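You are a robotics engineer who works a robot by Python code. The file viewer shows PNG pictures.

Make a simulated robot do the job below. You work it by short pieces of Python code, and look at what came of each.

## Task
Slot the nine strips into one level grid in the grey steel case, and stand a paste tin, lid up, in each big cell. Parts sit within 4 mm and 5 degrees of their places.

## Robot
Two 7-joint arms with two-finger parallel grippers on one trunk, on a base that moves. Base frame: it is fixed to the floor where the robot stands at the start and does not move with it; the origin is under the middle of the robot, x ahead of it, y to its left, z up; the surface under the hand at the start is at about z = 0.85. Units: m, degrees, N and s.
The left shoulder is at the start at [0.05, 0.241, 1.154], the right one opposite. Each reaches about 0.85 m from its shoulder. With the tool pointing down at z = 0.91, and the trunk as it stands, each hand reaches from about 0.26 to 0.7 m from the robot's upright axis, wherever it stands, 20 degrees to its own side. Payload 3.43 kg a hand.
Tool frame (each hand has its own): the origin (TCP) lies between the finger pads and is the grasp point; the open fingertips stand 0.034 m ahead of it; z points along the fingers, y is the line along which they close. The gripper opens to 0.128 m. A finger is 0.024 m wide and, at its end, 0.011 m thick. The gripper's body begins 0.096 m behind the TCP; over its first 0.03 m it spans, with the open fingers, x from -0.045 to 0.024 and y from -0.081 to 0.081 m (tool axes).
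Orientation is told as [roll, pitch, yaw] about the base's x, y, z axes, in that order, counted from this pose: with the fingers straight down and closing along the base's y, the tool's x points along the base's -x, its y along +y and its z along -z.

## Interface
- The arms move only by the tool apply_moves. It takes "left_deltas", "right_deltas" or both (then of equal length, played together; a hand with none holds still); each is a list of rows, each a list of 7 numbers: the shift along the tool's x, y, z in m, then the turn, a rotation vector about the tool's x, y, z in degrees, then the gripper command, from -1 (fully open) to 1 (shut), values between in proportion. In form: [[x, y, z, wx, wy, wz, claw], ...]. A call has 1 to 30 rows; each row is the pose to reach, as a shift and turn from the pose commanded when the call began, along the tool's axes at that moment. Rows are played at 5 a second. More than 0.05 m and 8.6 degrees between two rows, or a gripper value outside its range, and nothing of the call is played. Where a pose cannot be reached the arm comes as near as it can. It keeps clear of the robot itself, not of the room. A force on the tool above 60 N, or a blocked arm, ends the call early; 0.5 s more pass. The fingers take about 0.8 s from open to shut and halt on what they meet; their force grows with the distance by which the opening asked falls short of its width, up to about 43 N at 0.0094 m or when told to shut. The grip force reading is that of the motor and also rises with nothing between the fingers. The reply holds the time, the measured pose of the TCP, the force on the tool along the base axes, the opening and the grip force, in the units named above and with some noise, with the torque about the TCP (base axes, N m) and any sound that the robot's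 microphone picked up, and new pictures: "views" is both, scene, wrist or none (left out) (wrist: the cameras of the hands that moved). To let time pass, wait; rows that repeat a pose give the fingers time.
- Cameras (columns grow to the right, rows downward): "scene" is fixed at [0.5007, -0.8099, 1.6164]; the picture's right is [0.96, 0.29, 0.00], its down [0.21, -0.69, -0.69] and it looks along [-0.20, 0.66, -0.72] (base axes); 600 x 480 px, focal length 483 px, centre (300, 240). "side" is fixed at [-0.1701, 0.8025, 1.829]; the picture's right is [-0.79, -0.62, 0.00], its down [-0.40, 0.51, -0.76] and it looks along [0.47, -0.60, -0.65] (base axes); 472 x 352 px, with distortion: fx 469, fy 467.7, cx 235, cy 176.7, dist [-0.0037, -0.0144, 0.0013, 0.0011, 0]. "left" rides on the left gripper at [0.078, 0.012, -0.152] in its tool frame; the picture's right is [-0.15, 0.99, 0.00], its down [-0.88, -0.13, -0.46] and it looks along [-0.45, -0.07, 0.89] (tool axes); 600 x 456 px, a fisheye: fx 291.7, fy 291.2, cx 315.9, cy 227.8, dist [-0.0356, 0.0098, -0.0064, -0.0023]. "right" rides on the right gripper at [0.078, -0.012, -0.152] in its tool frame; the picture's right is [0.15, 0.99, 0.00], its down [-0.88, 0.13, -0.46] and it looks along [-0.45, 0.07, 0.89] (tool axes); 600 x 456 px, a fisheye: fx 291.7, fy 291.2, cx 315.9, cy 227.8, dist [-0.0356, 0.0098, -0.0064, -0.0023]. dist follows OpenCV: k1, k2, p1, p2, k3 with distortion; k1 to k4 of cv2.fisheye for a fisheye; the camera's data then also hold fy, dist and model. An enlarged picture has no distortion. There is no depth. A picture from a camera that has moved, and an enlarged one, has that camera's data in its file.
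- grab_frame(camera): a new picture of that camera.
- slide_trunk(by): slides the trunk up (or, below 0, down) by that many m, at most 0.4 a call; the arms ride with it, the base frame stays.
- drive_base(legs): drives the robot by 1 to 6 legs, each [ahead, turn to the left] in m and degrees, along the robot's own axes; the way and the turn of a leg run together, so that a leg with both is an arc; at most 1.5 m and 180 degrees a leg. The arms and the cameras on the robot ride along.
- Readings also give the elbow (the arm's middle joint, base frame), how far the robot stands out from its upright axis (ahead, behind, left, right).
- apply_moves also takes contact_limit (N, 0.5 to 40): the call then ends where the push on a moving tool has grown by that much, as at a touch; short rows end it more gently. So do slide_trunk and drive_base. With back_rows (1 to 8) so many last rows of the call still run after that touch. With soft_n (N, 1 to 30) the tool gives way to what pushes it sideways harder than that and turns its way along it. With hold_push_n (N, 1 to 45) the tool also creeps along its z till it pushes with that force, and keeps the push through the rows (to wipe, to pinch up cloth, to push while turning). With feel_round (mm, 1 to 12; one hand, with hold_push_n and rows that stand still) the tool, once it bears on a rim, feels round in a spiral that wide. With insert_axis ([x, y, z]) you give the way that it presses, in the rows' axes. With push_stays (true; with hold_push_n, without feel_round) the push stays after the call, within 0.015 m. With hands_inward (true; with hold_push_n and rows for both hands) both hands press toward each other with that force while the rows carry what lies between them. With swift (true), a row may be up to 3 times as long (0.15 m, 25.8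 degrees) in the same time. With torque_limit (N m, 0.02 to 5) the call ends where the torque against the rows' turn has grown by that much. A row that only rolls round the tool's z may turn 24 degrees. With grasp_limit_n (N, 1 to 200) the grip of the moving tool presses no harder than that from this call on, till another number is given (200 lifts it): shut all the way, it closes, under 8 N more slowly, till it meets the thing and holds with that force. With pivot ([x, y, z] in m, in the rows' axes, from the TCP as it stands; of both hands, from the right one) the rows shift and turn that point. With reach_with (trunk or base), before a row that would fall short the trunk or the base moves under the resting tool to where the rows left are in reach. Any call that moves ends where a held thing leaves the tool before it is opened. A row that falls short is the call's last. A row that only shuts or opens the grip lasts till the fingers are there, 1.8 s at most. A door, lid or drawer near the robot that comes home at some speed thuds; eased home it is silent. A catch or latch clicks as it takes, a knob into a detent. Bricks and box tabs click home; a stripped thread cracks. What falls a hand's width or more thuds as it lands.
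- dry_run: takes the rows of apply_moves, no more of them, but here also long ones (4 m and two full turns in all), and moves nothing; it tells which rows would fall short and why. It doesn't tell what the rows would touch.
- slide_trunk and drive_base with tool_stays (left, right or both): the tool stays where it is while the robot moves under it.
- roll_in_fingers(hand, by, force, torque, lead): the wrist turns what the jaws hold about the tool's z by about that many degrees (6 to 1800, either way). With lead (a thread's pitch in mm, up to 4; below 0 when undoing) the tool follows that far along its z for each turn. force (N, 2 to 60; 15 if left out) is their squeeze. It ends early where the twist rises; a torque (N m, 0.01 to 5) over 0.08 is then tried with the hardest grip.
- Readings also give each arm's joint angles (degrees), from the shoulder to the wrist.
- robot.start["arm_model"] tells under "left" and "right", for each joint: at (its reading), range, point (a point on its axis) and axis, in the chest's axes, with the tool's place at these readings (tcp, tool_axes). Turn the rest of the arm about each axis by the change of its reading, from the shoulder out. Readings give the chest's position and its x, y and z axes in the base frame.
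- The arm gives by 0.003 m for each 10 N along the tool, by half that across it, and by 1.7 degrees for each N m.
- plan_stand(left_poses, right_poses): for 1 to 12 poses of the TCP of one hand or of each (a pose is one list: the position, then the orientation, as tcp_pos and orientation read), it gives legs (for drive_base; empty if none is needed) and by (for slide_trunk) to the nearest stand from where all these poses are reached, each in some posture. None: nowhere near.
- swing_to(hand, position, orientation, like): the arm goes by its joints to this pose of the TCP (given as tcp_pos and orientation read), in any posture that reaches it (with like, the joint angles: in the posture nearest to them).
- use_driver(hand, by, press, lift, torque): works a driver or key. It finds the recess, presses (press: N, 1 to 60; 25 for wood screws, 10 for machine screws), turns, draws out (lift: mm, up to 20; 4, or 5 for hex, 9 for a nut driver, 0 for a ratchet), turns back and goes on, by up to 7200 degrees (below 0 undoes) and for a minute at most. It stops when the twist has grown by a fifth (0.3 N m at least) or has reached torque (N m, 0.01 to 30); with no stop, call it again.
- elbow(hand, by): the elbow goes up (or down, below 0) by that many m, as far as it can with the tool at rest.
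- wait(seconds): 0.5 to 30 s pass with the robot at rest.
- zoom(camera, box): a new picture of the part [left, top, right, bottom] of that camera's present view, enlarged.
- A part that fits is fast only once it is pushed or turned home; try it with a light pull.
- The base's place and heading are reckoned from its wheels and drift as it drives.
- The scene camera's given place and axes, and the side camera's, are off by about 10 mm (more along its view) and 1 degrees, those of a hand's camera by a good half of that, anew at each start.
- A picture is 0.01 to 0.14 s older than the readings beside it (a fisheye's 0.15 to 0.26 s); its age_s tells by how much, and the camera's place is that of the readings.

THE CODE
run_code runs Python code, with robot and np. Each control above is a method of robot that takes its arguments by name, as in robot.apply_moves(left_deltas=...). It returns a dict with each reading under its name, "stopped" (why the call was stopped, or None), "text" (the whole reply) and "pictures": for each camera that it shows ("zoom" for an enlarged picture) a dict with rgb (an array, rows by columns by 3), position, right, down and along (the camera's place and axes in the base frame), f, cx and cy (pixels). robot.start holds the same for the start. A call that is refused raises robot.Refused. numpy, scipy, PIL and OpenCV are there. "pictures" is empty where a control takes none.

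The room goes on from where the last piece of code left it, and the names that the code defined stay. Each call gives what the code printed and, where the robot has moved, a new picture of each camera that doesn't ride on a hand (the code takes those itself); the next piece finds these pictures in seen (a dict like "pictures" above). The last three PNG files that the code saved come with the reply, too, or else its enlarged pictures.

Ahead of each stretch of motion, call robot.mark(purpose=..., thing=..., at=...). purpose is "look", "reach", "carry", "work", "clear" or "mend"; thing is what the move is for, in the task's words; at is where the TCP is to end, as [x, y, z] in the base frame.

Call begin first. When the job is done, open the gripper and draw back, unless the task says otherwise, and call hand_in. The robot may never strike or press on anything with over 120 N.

Request:
begin()

```text
The code runs in /workdir/runs/start0.
time: 0.0
left_tcp_pos: [0.4403, 0.0374, 1.1793]
left_orientation: [0.0, 0.1, 0.1]
left_force: [-0.9, -0.7, -0.2]
left_wrist_torque: [0.0, -0.01, -0.03]
left_gripper_width: 0.1282
left_grip_force: 0.1
left_joint angles: [116.6, 12.1, -78.6, 73.9, 112.0, -112.3, 69.0]
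left_elbow: [0.3246, 0.2891, 1.2936]
right_tcp_pos: [0.292, -0.2304, 1.1527]
right_orientation: [-0.1, -0.1, 0.0]
right_force: [-0.1, 0.0, -0.4]
right_wrist_torque: [-0.02, 0.0, 0.01]
right_gripper_width: 0.1281
right_grip_force: 0.0
right_joint angles: [-7.7, 133.2, 43.9, 120.6, -38.0, 90.2, -128.8]
right_elbow: [0.0937, -0.4589, 1.3734]
trunk travel left (down, up): [-0.325, 0.076]
robot x, y, heading: [-0.0018, -0.0017, -0.3]
stands out: [0.484, 0.28, 0.354, 0.53]
chest position: [-0.0, 0.0, 1.1529]
chest axes: [[1.0, 0.0, 0.0], [0.0, 1.0, 0.0], [0.0, 0.0, 1.0]]
at 0 s; pictures: scene, side
```

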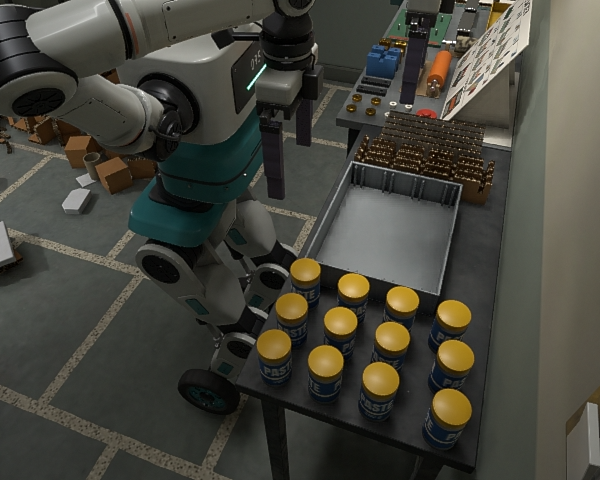

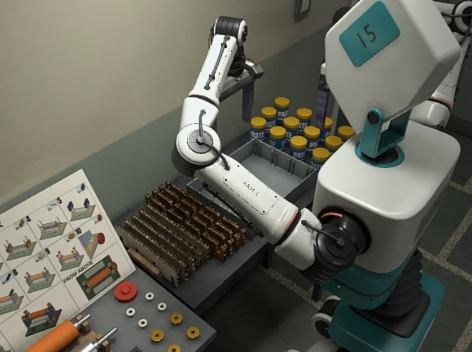

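```python
from PIL import Image
import cv2
def save(p,name,scale=1):
    im=Image.fromarray(p['rgb'] if isinstance(p,dict) else p)
    if scale!=1: im=im.resize((int(im.width*scale),int(im.height*scale)),Image.LANCZOS)
    im.save(name)
print(robot.start.keys())
z=robot.zoom(camera='scene',box=[340,90,510,226]); 
print(z['pictures'].keys(), {k:v for k,v in z['pictures']['zoom'].items() if k!='rgb'}, z['pictures']['zoom']['rgb'].shape)
save(z['pictures']['zoom'],'a.png')
l=robot.grab_frame(camera='left'); r=robot.grab_frame(camera='right')
print({k:v for k,v in l['pictures']['left'].items() if k!='rgb'})
save(l['pictures']['left'],'b.png',1.5); save(r['pictures']['right'],'c.png',1.5)
print(robot.start['arm_model'])
```

```text
dict_keys(['stopped', 'text', 'time', 'left_tcp_pos', 'left_orientation', 'left_force', 'left_wrist_torque', 'left_gripper_width', 'left_grip_force', 'left_joint angles', 'left_elbow', 'right_tcp_pos', 'right_orientation', 'right_force', 'right_wrist_torque', 'right_gripper_width', 'right_grip_force', 'right_joint angles', 'right_elbow', 'trunk travel left (down, up)', 'robot x, y, heading', 'stands out', 'chest position', 'chest axes', 'pictures', 'arm_model'])
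dict_keys(['zoom']) {'position': array([ 0.5007, -0.8099,  1.6164]), 'right': array([0.9567, 0.2909, 0.    ]), 'down': array([ 0.2106, -0.6924, -0.6901]), 'along': array([-0.2008,  0.6602, -0.7237]), 'f': 1704.2, 'cx': -141.2, 'cy': 529.4, 'age_s': 0.076} (480, 600, 3)
{'position': array([0.3619, 0.0491, 1.3316]), 'right': array([1.444e-01, 9.895e-01, 7.000e-04]), 'down': array([ 0.8811, -0.1289,  0.455 ]), 'along': array([ 0.4503, -0.0652, -0.8905]), 'f': 291.7, 'cx': 315.9, 'cy': 227.8, 'fy': 291.2, 'dist': array([-0.0356,  0.0098, -0.0064, -0.0023]), 'model': 'fisheye', 'age_s': 0.18}
{'left': {'at': [116.65, 12.08, -78.59, 73.9, 112.02, -112.28, 68.98], 'range': [[-66.0, 170.0], [-23.0, 147.0], [-147.0, 147.0], [2.0, 144.0], [-164.0, 164.0], [-115.0, 115.0], [-172.0, 172.0]], 'point': [[0.05, 0.1768, 0.0], [0.05, 0.2412, 0.0], [0.1313, 0.2606, 0.0408], [0.3228, 0.2869, 0.1413], [0.3711, 0.2134, 0.1847], [0.4391, 0.0373, 0.2622], [0.4391, 0.0373, 0.2072]], 'axis': [[0.0, -1.0, 0.0], [-0.4485, 0.0, 0.8938], [-0.874, -0.2093, -0.4385], [0.4766, -0.1935, -0.8576], [-0.3333, 0.8629, -0.3799], [-0.9328, -0.3603, 0.0], [-0.0003, 0.0008, 1.0]], 'slides': [False, False, False, False, False, False, False], 'tcp': [0.4392, 0.0372, 0.0262], 'tool_axes': [[-1.0, -0.0017, -0.0003], [-0.0017, 1.0, -0.0008], [0.0003, -0.0008, -1.0]]}, 'right': {'at': [-7.73, 133.16, 43.94, 120.55, -38.03, 90.22, -128.83], 'range': [[-66.0, 170.0], [-23.0, 147.0], [-147.0, 147.0], [2.0, 144.0], [-164.0, 164.0], [-115.0, 115.0], [-172.0, 172.0]], 'point': [[0.05, -0.1767, 0.0], [0.05, -0.2411, 0.0], [0.0586, -0.309, 0.063], [0.0942, -0.4578, 0.2182], [0.1638, -0.3907, 0.2344], [0.2916, -0.2317, 0.2352], [0.2917, -0.2318, 0.1802]], 'axis': [[0.0, -1.0, 0.0], [-0.9909, 0.0, 0.1345], [0.092, -0.7295, 0.6778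], [-0.6169, 0.4925, 0.6139], [0.6264, 0.7795, 0.004], [-0.7795, 0.6264, -0.0029], [0.0023, -0.0017, -1.0]], 'slides': [False, False, False, False, False, False, False], 'tcp': [0.2921, -0.2321, -0.0008], 'tool_axes': [[-1.0, -0.0008, -0.0023], [-0.0008, 1.0, -0.0017], [0.0023, -0.0017, -1.0]]}}
at 0 s; pictures: a.png, b.png, c.png
```

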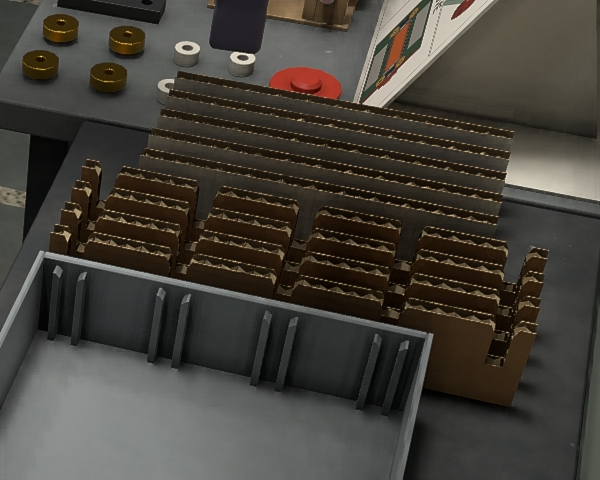

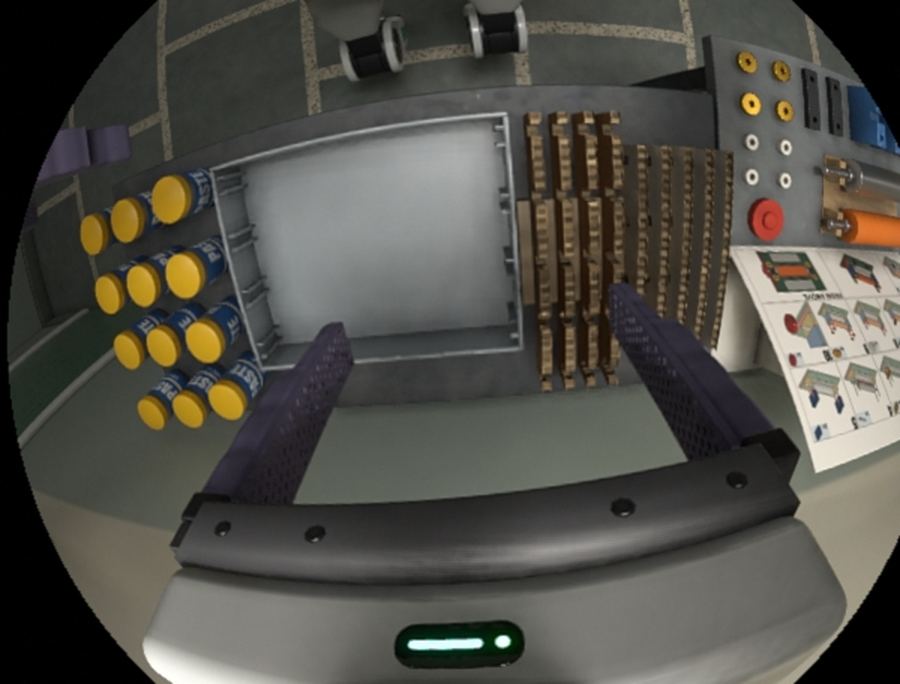

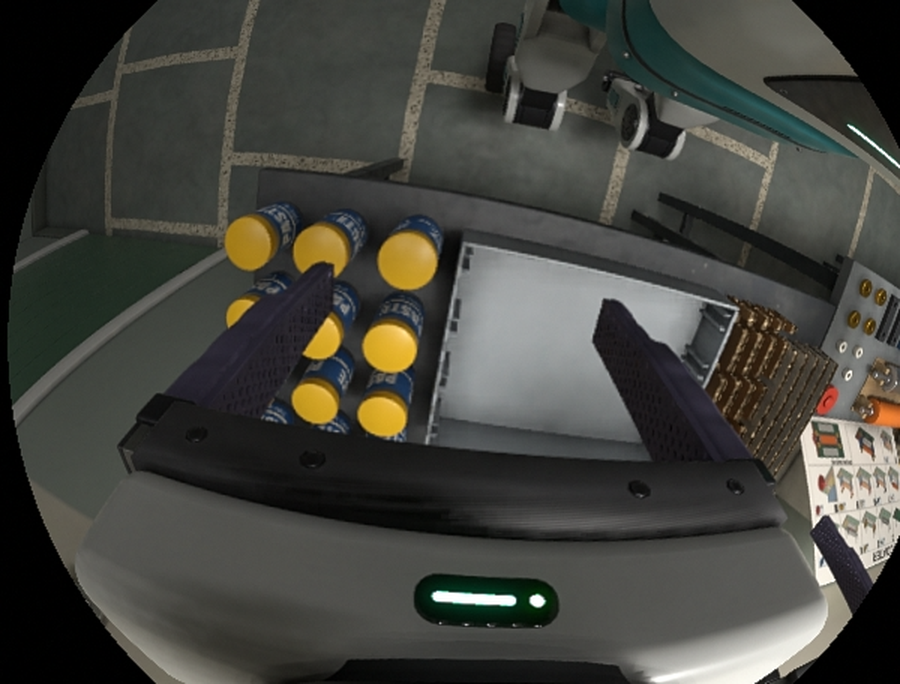

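```python
def zoom(cam,box,name,scale=1.5):
    z=robot.zoom(camera=cam,box=box)['pictures']['zoom']; save(z,name,scale); return z
Z={}
Z['l1']=zoom('left',[320,50,510,270],'a.png',2)
Z['s1']=zoom('side',[110,170,270,300],'b.png',2)
Z['l2']=zoom('left',[120,55,370,275],'c.png',2)
for k in Z: print({a:b for a,b in Z[k].items() if a!='rgb'}, Z[k]['rgb'].shape)
```

```text
{'position': array([0.3619, 0.0491, 1.3316]), 'right': array([1.444e-01, 9.895e-01, 7.000e-04]), 'down': array([ 0.8811, -0.1289,  0.455 ]), 'along': array([ 0.4503, -0.0652, -0.8905]), 'f': 554.3, 'cx': 22.2, 'cy': 502.1, 'age_s': 0.18} (600, 600, 3)
{'position': array([-0.1701,  0.8025,  1.829 ]), 'right': array([-0.7857, -0.6186,  0.    ]), 'down': array([-0.399 ,  0.5068, -0.7642]), 'along': array([ 0.4727, -0.6004, -0.645 ]), 'f': 1261.4, 'cx': 357.1, 'cy': 18.1, 'age_s': 0.053} (351, 472, 3)
{'position': array([0.3619, 0.0491, 1.3316]), 'right': array([1.444e-01, 9.895e-01, 7.000e-04]), 'down': array([ 0.8811, -0.1289,  0.455 ]), 'along': array([ 0.4503, -0.0652, -0.8905]), 'f': 497.5, 'cx': 491.8, 'cy': 467.8, 'age_s': 0.18} (600, 600, 3)
at 0 s; pictures: a.png, b.png, c.png
```

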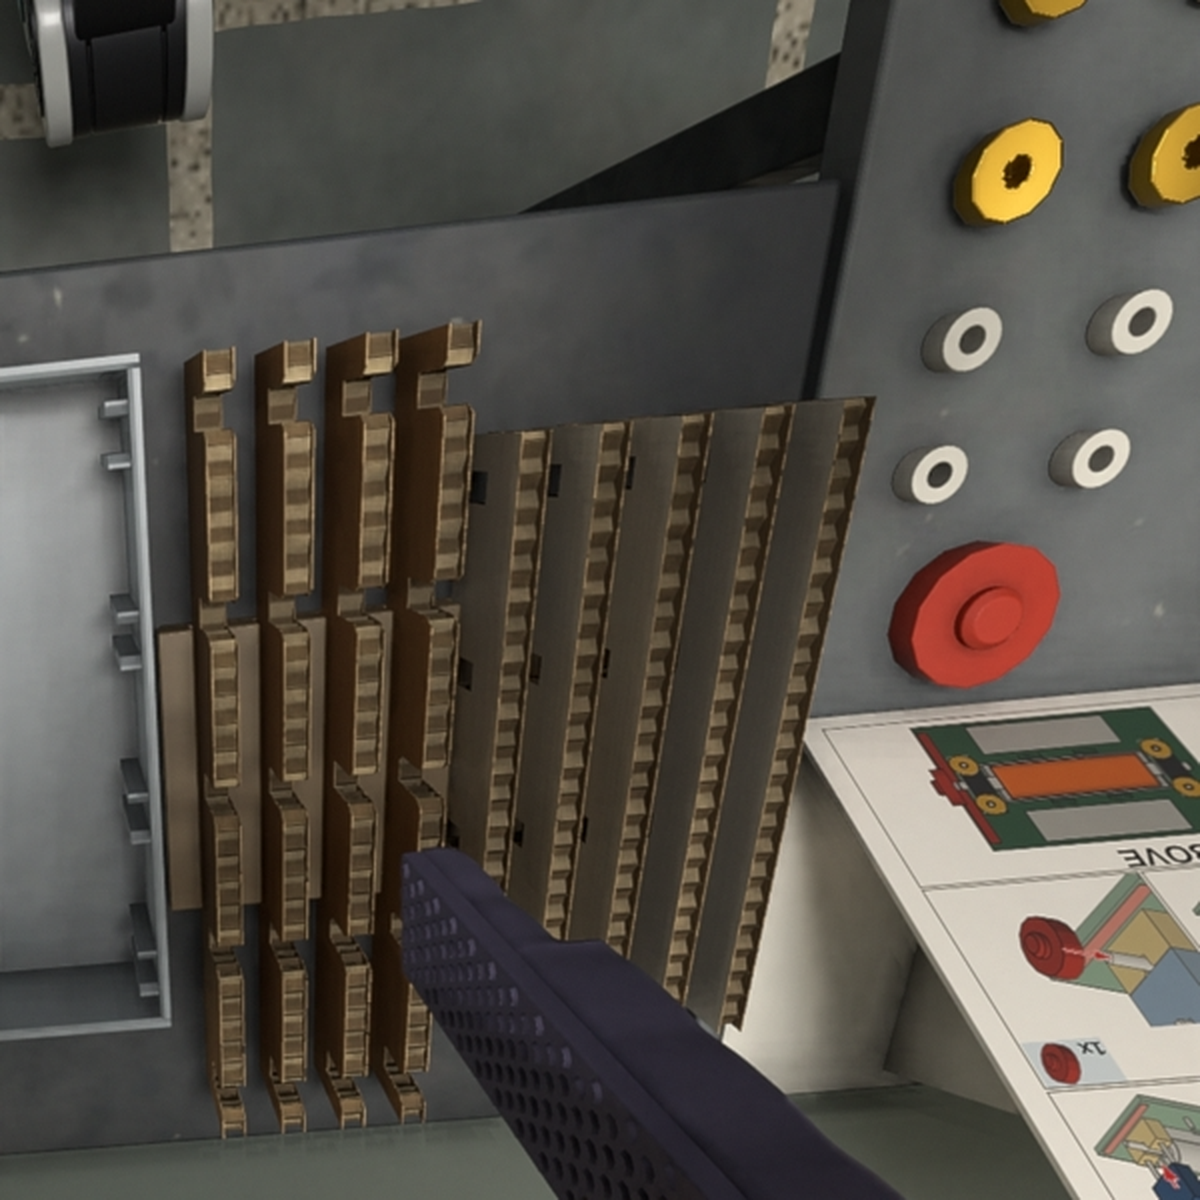

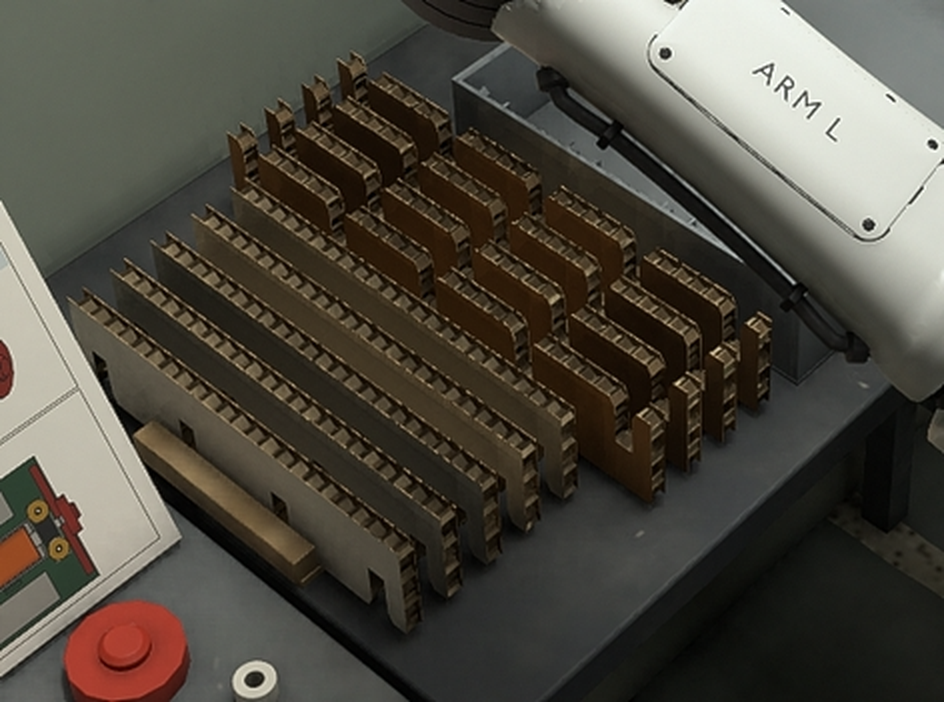

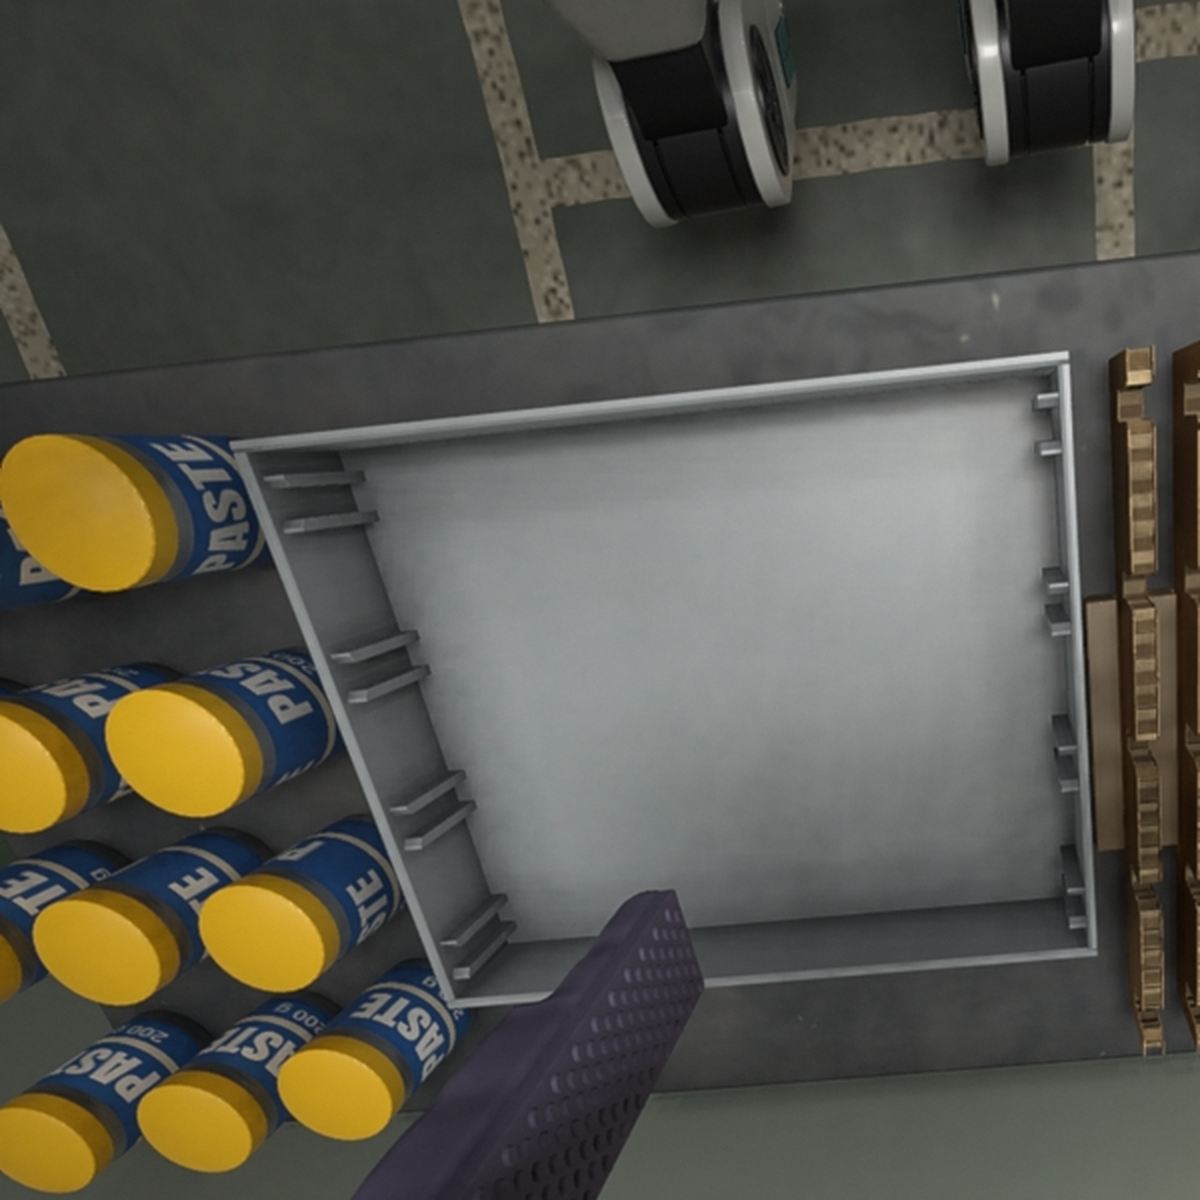

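```python
Z['c1']=zoom('scene',[290,150,490,310],'a.png',2)
Z['r1']=zoom('right',[270,130,530,330],'b.png',2)
Z['c2']=zoom('scene',[230,240,500,460],'c.png',2)
for k in ['c1','r1','c2']: print({a:b for a,b in Z[k].items() if a!='rgb'}, Z[k]['rgb'].shape)
```

```text
{'position': array([ 0.5007, -0.8099,  1.6164]), 'right': array([0.9567, 0.2909, 0.    ]), 'down': array([ 0.2106, -0.6924, -0.6901]), 'along': array([-0.2008,  0.6602, -0.7237]), 'f': 1448.6, 'cx': 30.0, 'cy': 270.0, 'age_s': 0.076} (480, 600, 3)
{'position': array([ 0.2137, -0.2426,  1.3045]), 'right': array([-0.1482,  0.989 , -0.0032]), 'down': array([0.8787, 0.1331, 0.4585]), 'along': array([ 0.4539,  0.0651, -0.8887]), 'f': 518.3, 'cx': 86.1, 'cy': 293.8, 'age_s': 0.228} (600, 600, 3)
{'position': array([ 0.5007, -0.8099,  1.6164]), 'right': array([0.9567, 0.2909, 0.    ]), 'down': array([ 0.2106, -0.6924, -0.6901]), 'along': array([-0.2008,  0.6602, -0.7237]), 'f': 1053.5, 'cx': 158.2, 'cy': 0.0, 'age_s': 0.076} (480, 600, 3)
at 0 s; pictures: a.png, b.png, c.png
```

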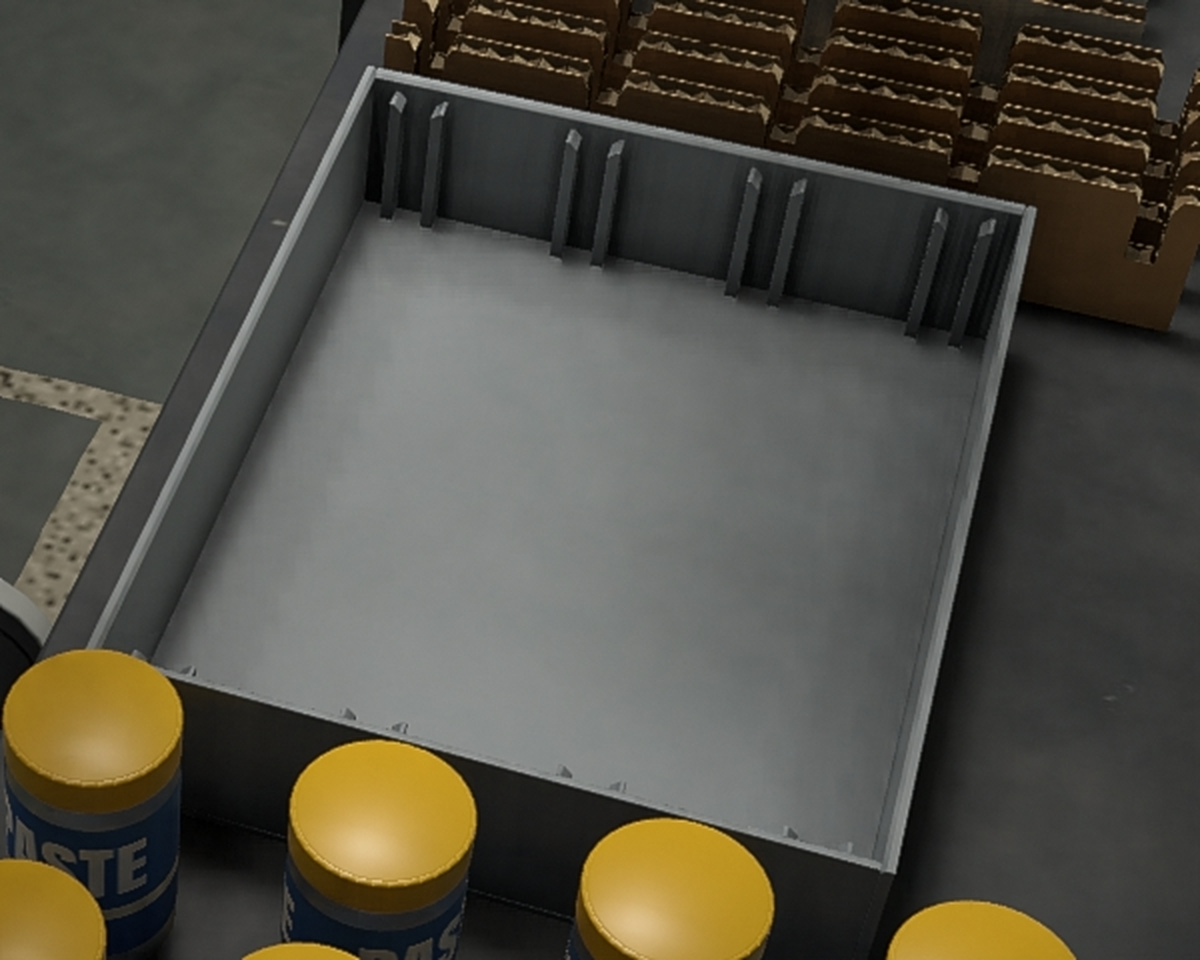

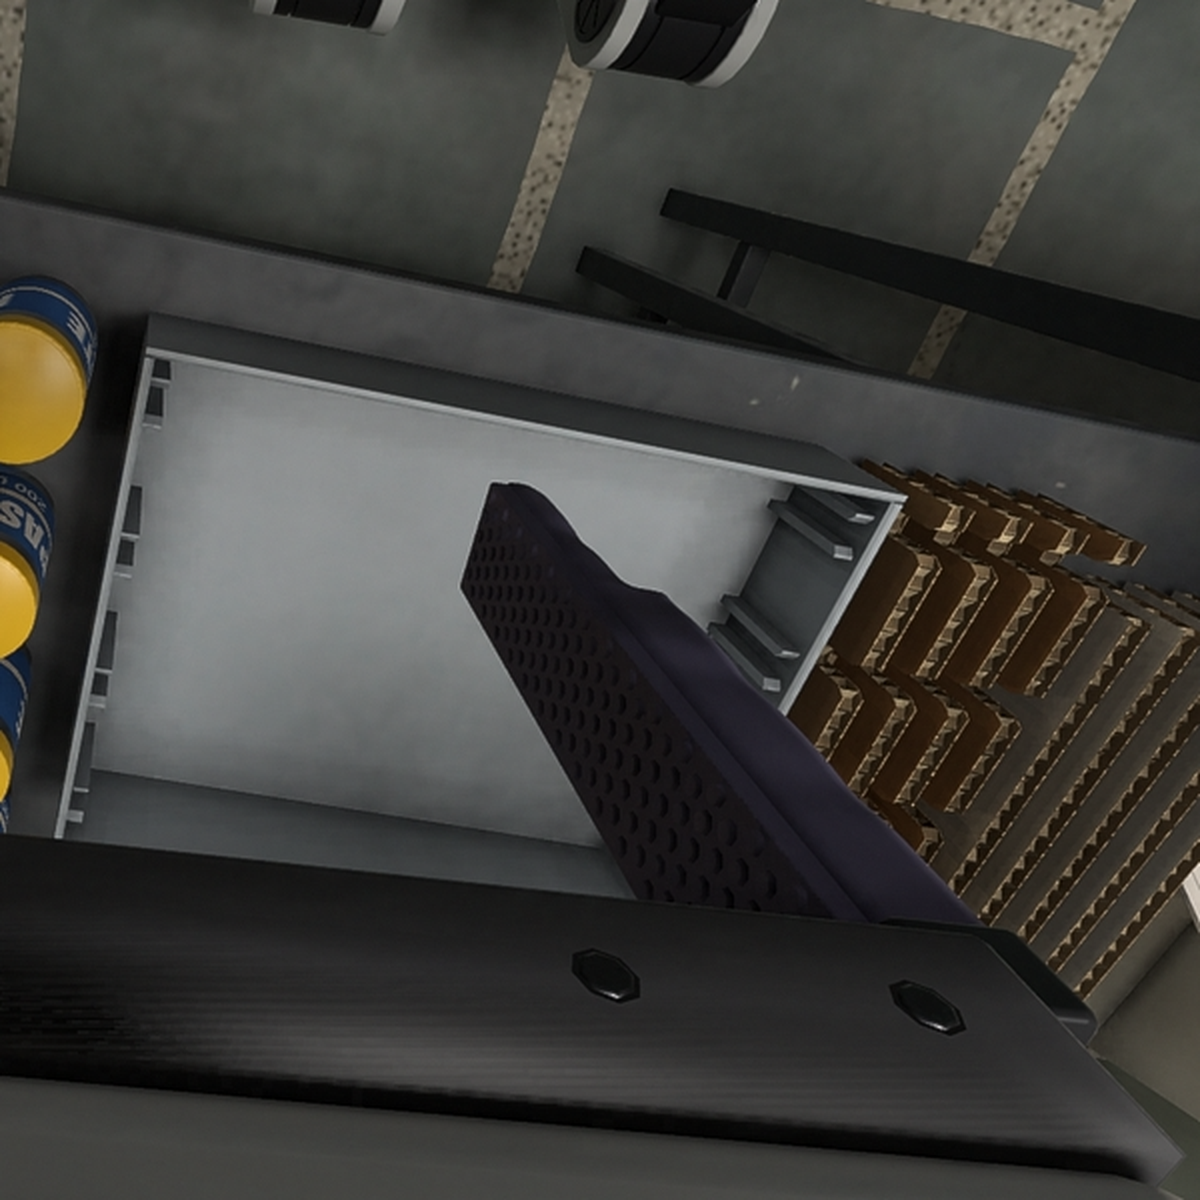

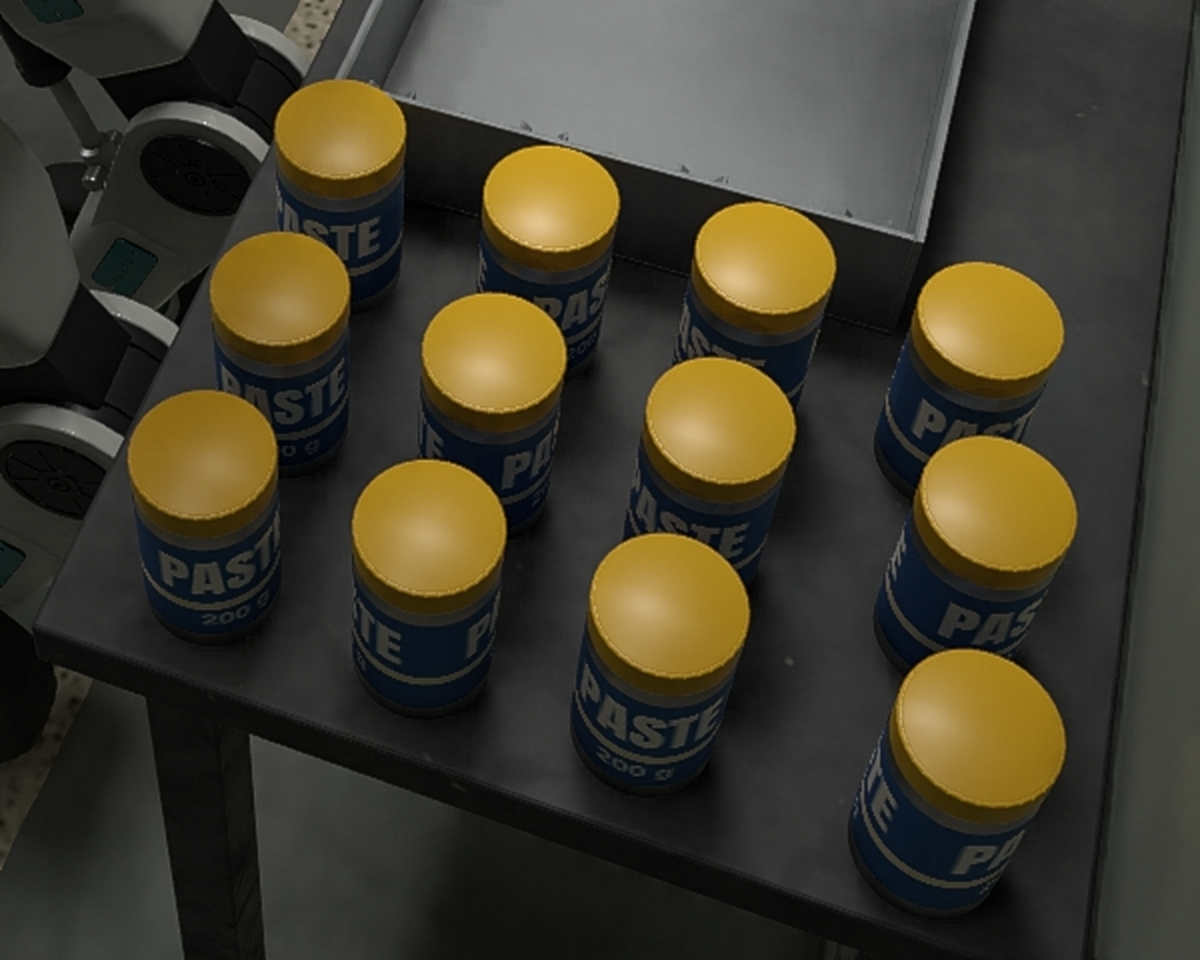

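```python
from scipy.spatial.transform import Rotation as Rot
from scipy.optimize import least_squares
def ray(p,u,v,s=2):
    u=u/s;v=v/s
    d=p['along']+p['right']*(u-p['cx'])/p['f']+p['down']*(v-p['cy'])/p.get('fy',p['f'])
    return np.array(p['position']),d/np.linalg.norm(d)
def onz(p,u,v,z,s=2):
    o,d=ray(p,u,v,s); return o+d*(z-o[2])/d[2]
def tri(obs):
    A=np.zeros((3,3));b=np.zeros(3);rs=[ray(*o) for o in obs]
    for o,d in rs:
        M=np.eye(3)-np.outer(d,d);A+=M;b+=M@o
    x=np.linalg.solve(A,b)
    return x,[round(1000*np.linalg.norm(np.cross(x-o,d)),1) for o,d in rs]
np.set_printoptions(precision=4,suppress=True,linewidth=150)
print('A',tri([(Z['l2'],1068,352),(Z['c1'],370,67),(Z['r1'],908,497)]))
print('A lr',tri([(Z['l2'],1068,352),(Z['r1'],908,497)]))
print('B',tri([(Z['l2'],1097,955),(Z['c1'],1036,208),(Z['s1'],452,78)]))
print('C',tri([(Z['l2'],447,1008),(Z['c1'],895,873)]))
print('D',tri([(Z['l2'],233,441),(Z['r1'],146,347)]))
for z in (0.91,0.92):
  print(z)
  for u,v in [(1068,352),(1097,955),(447,1008),(233,441)]: print(onz(Z['l2'],u,v,z))
  for u,v in [(370,67),(1036,208),(895,873)]: print('c',onz(Z['c1'],u,v,z))
  for u,v in [(908,497),(146,347)]: print('r',onz(Z['r1'],u,v,z))
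print('bottom D',onz(Z['r1'],148,314,0.85),onz(Z['r1'],820,445,0.85))
```

```text
A (array([0.3409, 0.0844, 0.9202]), [np.float64(2.4), np.float64(17.1), np.float64(17.2)])
A lr (array([0.3372, 0.0866, 0.896 ]), [np.float64(4.7), np.float64(4.7)])
B (array([0.5925, 0.074 , 0.9249]), [np.float64(7.6), np.float64(14.5), np.float64(7.4)])
C (array([ 0.5785, -0.2403,  0.9233]), [np.float64(8.1), np.float64(8.1)])
D (array([ 0.3212, -0.2404,  0.8959]), [np.float64(3.6), np.float64(3.6)])
0.91
[0.3421 0.0835 0.91  ]
[0.5933 0.0706 0.91  ]
[ 0.5765 -0.2498  0.91  ]
[ 0.3254 -0.233   0.91  ]
c [0.3472 0.12   0.91  ]
c [0.6074 0.1079 0.91  ]
c [ 0.5879 -0.2254  0.91  ]
r [0.3289 0.0775 0.91  ]
r [ 0.3143 -0.2389  0.91  ]
0.92
[0.3426 0.0827 0.92  ]
[0.5879 0.0701 0.92  ]
[ 0.5714 -0.2428  0.92  ]
[ 0.3263 -0.2263  0.92  ]
c [0.3493 0.1068 0.92  ]
c [0.6059 0.0949 0.92  ]
c [ 0.5867 -0.2337  0.92  ]
r [0.326  0.0694 0.92  ]
r [ 0.3117 -0.239   0.92  ]
bottom D [ 0.3152 -0.2395  0.85  ] [0.3283 0.0742 0.85  ]
at 0 s; pictures: none, as the robot has not moved
```

```python
Z['l3']=zoom('left',[325,65,425,165],'a.png',2)
Z['l4']=zoom('left',[325,165,435,275],'b.png',2)
Z['c3']=zoom('scene',[430,140,510,204],'c.png',2)
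for k in ['l3','l4','c3']: print({a:b for a,b in Z[k].items() if a!='rgb'}, Z[k]['rgb'].shape)
```

```text
{'position': array([0.3619, 0.0491, 1.3316]), 'right': array([0.1444, 0.9895, 0.0007]), 'down': array([ 0.8811, -0.1289,  0.455 ]), 'along': array([ 0.4503, -0.0652, -0.8905]), 'f': 1313.3, 'cx': -18.2, 'cy': 888.2, 'age_s': 0.18} (600, 600, 3)
{'position': array([0.3619, 0.0491, 1.3316]), 'right': array([0.1444, 0.9895, 0.0007]), 'down': array([ 0.8811, -0.1289,  0.455 ]), 'along': array([ 0.4503, -0.0652, -0.8905]), 'f': 1454.2, 'cx': -45.6, 'cy': 343.2, 'age_s': 0.18} (600, 600, 3)
{'position': array([ 0.5007, -0.8099,  1.6164]), 'right': array([0.9567, 0.2909, 0.    ]), 'down': array([ 0.2106, -0.6924, -0.6901]), 'along': array([-0.2008,  0.6602, -0.7237]), 'f': 3621.5, 'cx': -975.0, 'cy': 750.0, 'age_s': 0.076} (480, 600, 3)
at 0 s; pictures: a.png, b.png, c.png
```

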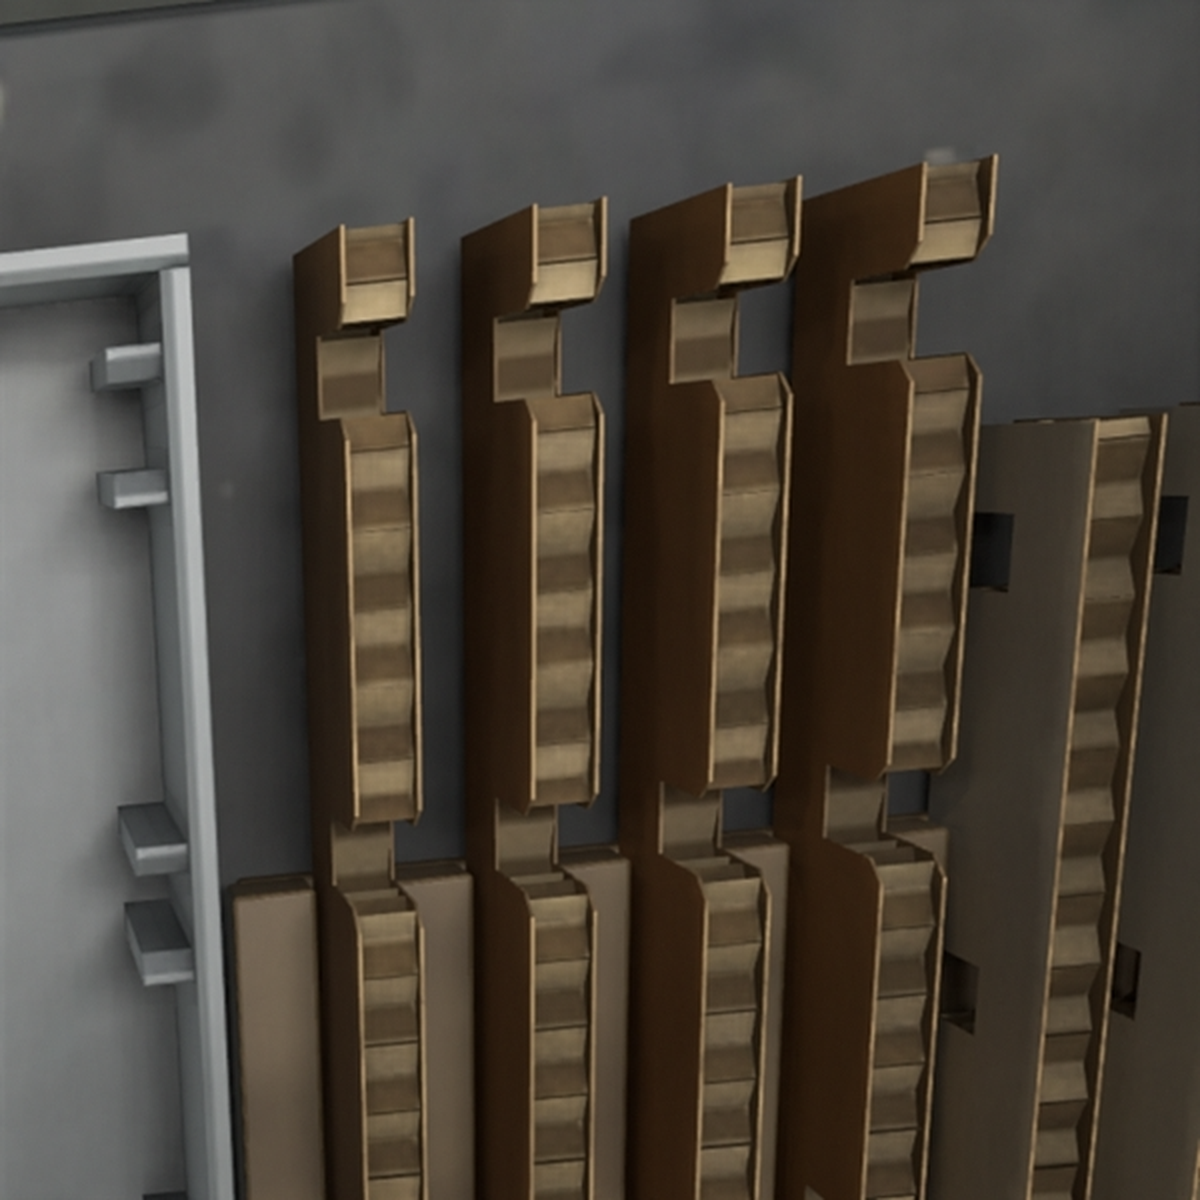

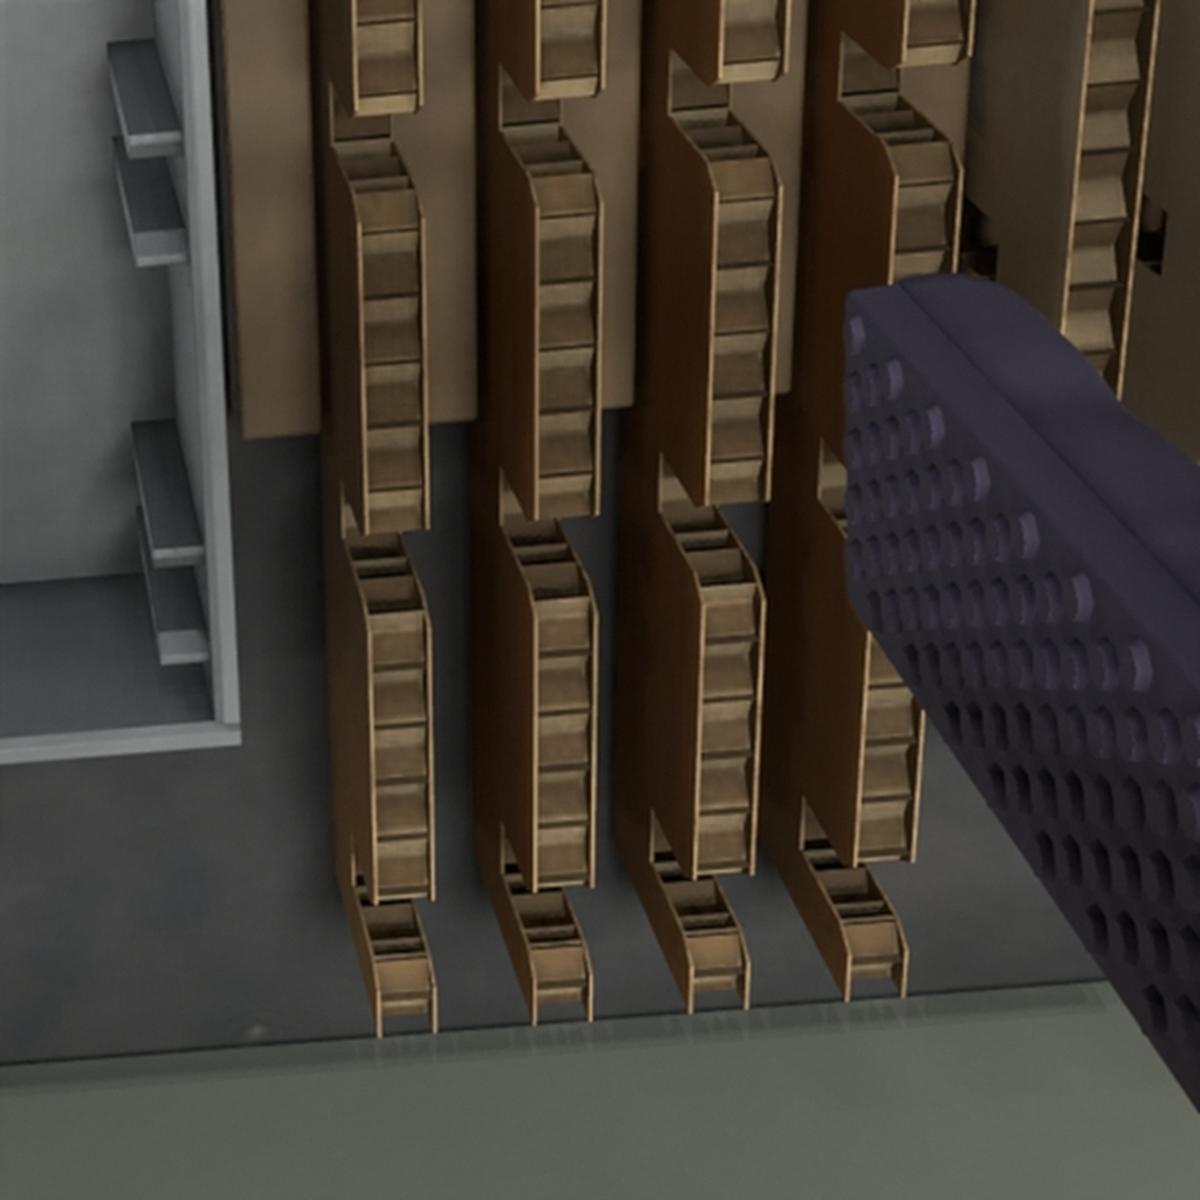

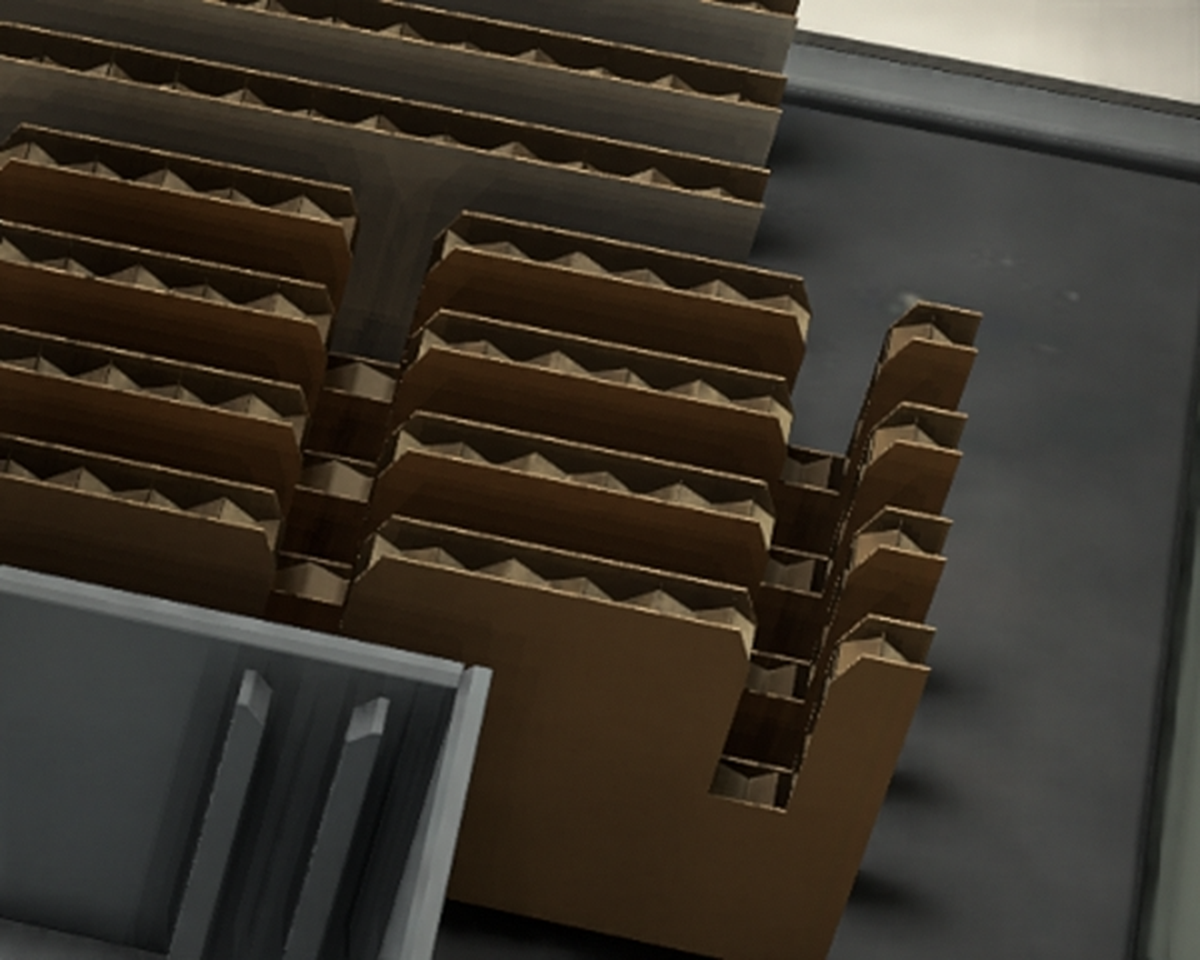

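```python
R0=np.diag([-1.,1,-1])
def Rtool(o): return Rot.from_euler('xyz',o,degrees=True).as_matrix()@R0
def camR(p): return np.array([p['right'],p['down'],p['along']]).T
def proj(p,X,s=2,d=None):
    R=camR(p);o=np.array(p['position'])
    if d is not None:
        o=o+R@d[:3];R=R@Rot.from_rotvec(d[3:6]).as_matrix()
    c=(np.atleast_2d(X)-o)@R
    return s*np.stack([p['cx']+p['f']*c[:,0]/c[:,2],p['cy']+p.get('fy',p['f'])*c[:,1]/c[:,2]],1)
S0=robot.start
def toolpts(st,h,P): return np.array(st[h+'_tcp_pos'])+np.atleast_2d(P)@Rtool(st[h+'_orientation']).T
for h in ('left','right'):
    p=Z['l3'] if h=='left' else Z['r1']
    Rt=Rtool(S0[h+'_orientation'])
    print(h,Rt.T@(p['position']-np.array(S0[h+'_tcp_pos'])), (Rt.T@camR(p)).T)
Z['lfR']=zoom('left',[395,175,475,255],'a.png',2)
Z['lfL']=zoom('left',[170,200,250,280],'b.png',2)
for k,sg in (('lfR',1),('lfL',-1),('l4',1)):
    print(k,proj(Z[k],toolpts(S0,'left',[[.012,sg*.0641,.034],[-.012,sg*.0641,.034],[.012,sg*.0641,0],[-.012,sg*.0641,0],[.012,sg*.0751,.034]])))
Z['s2']=zoom('side',[140,172,200,217],'c.png',2.5)
```

```text
left [ 0.0786  0.0118 -0.1522] [[-0.1461  0.9892 -0.001 ]
 [-0.8801 -0.1304 -0.4565]
 [-0.4517 -0.066   0.8897]]
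right [ 0.078  -0.0125 -0.1519] [[ 0.1482  0.989   0.0012]
 [-0.8795  0.1323 -0.4572]
 [-0.4523  0.0667  0.8894]]
lfR [[138.3219 176.0291]
 [139.2292 570.2721]
 [346.1884 397.5788]
 [334.2186 846.9116]
 [340.3891 147.6642]]
lfL [[849.0056 129.3825]
 [970.2733 508.0934]
 [638.7446 407.9676]
 [792.8125 833.1975]
 [656.6481 156.3843]]
l4 [[ 835.3949  184.9357]
 [ 836.1524  514.1205]
 [1008.959   369.9251]
 [ 998.9646  745.1088]
 [1004.1168  161.2516]]
at 0 s; pictures: a.png, b.png, c.png
```

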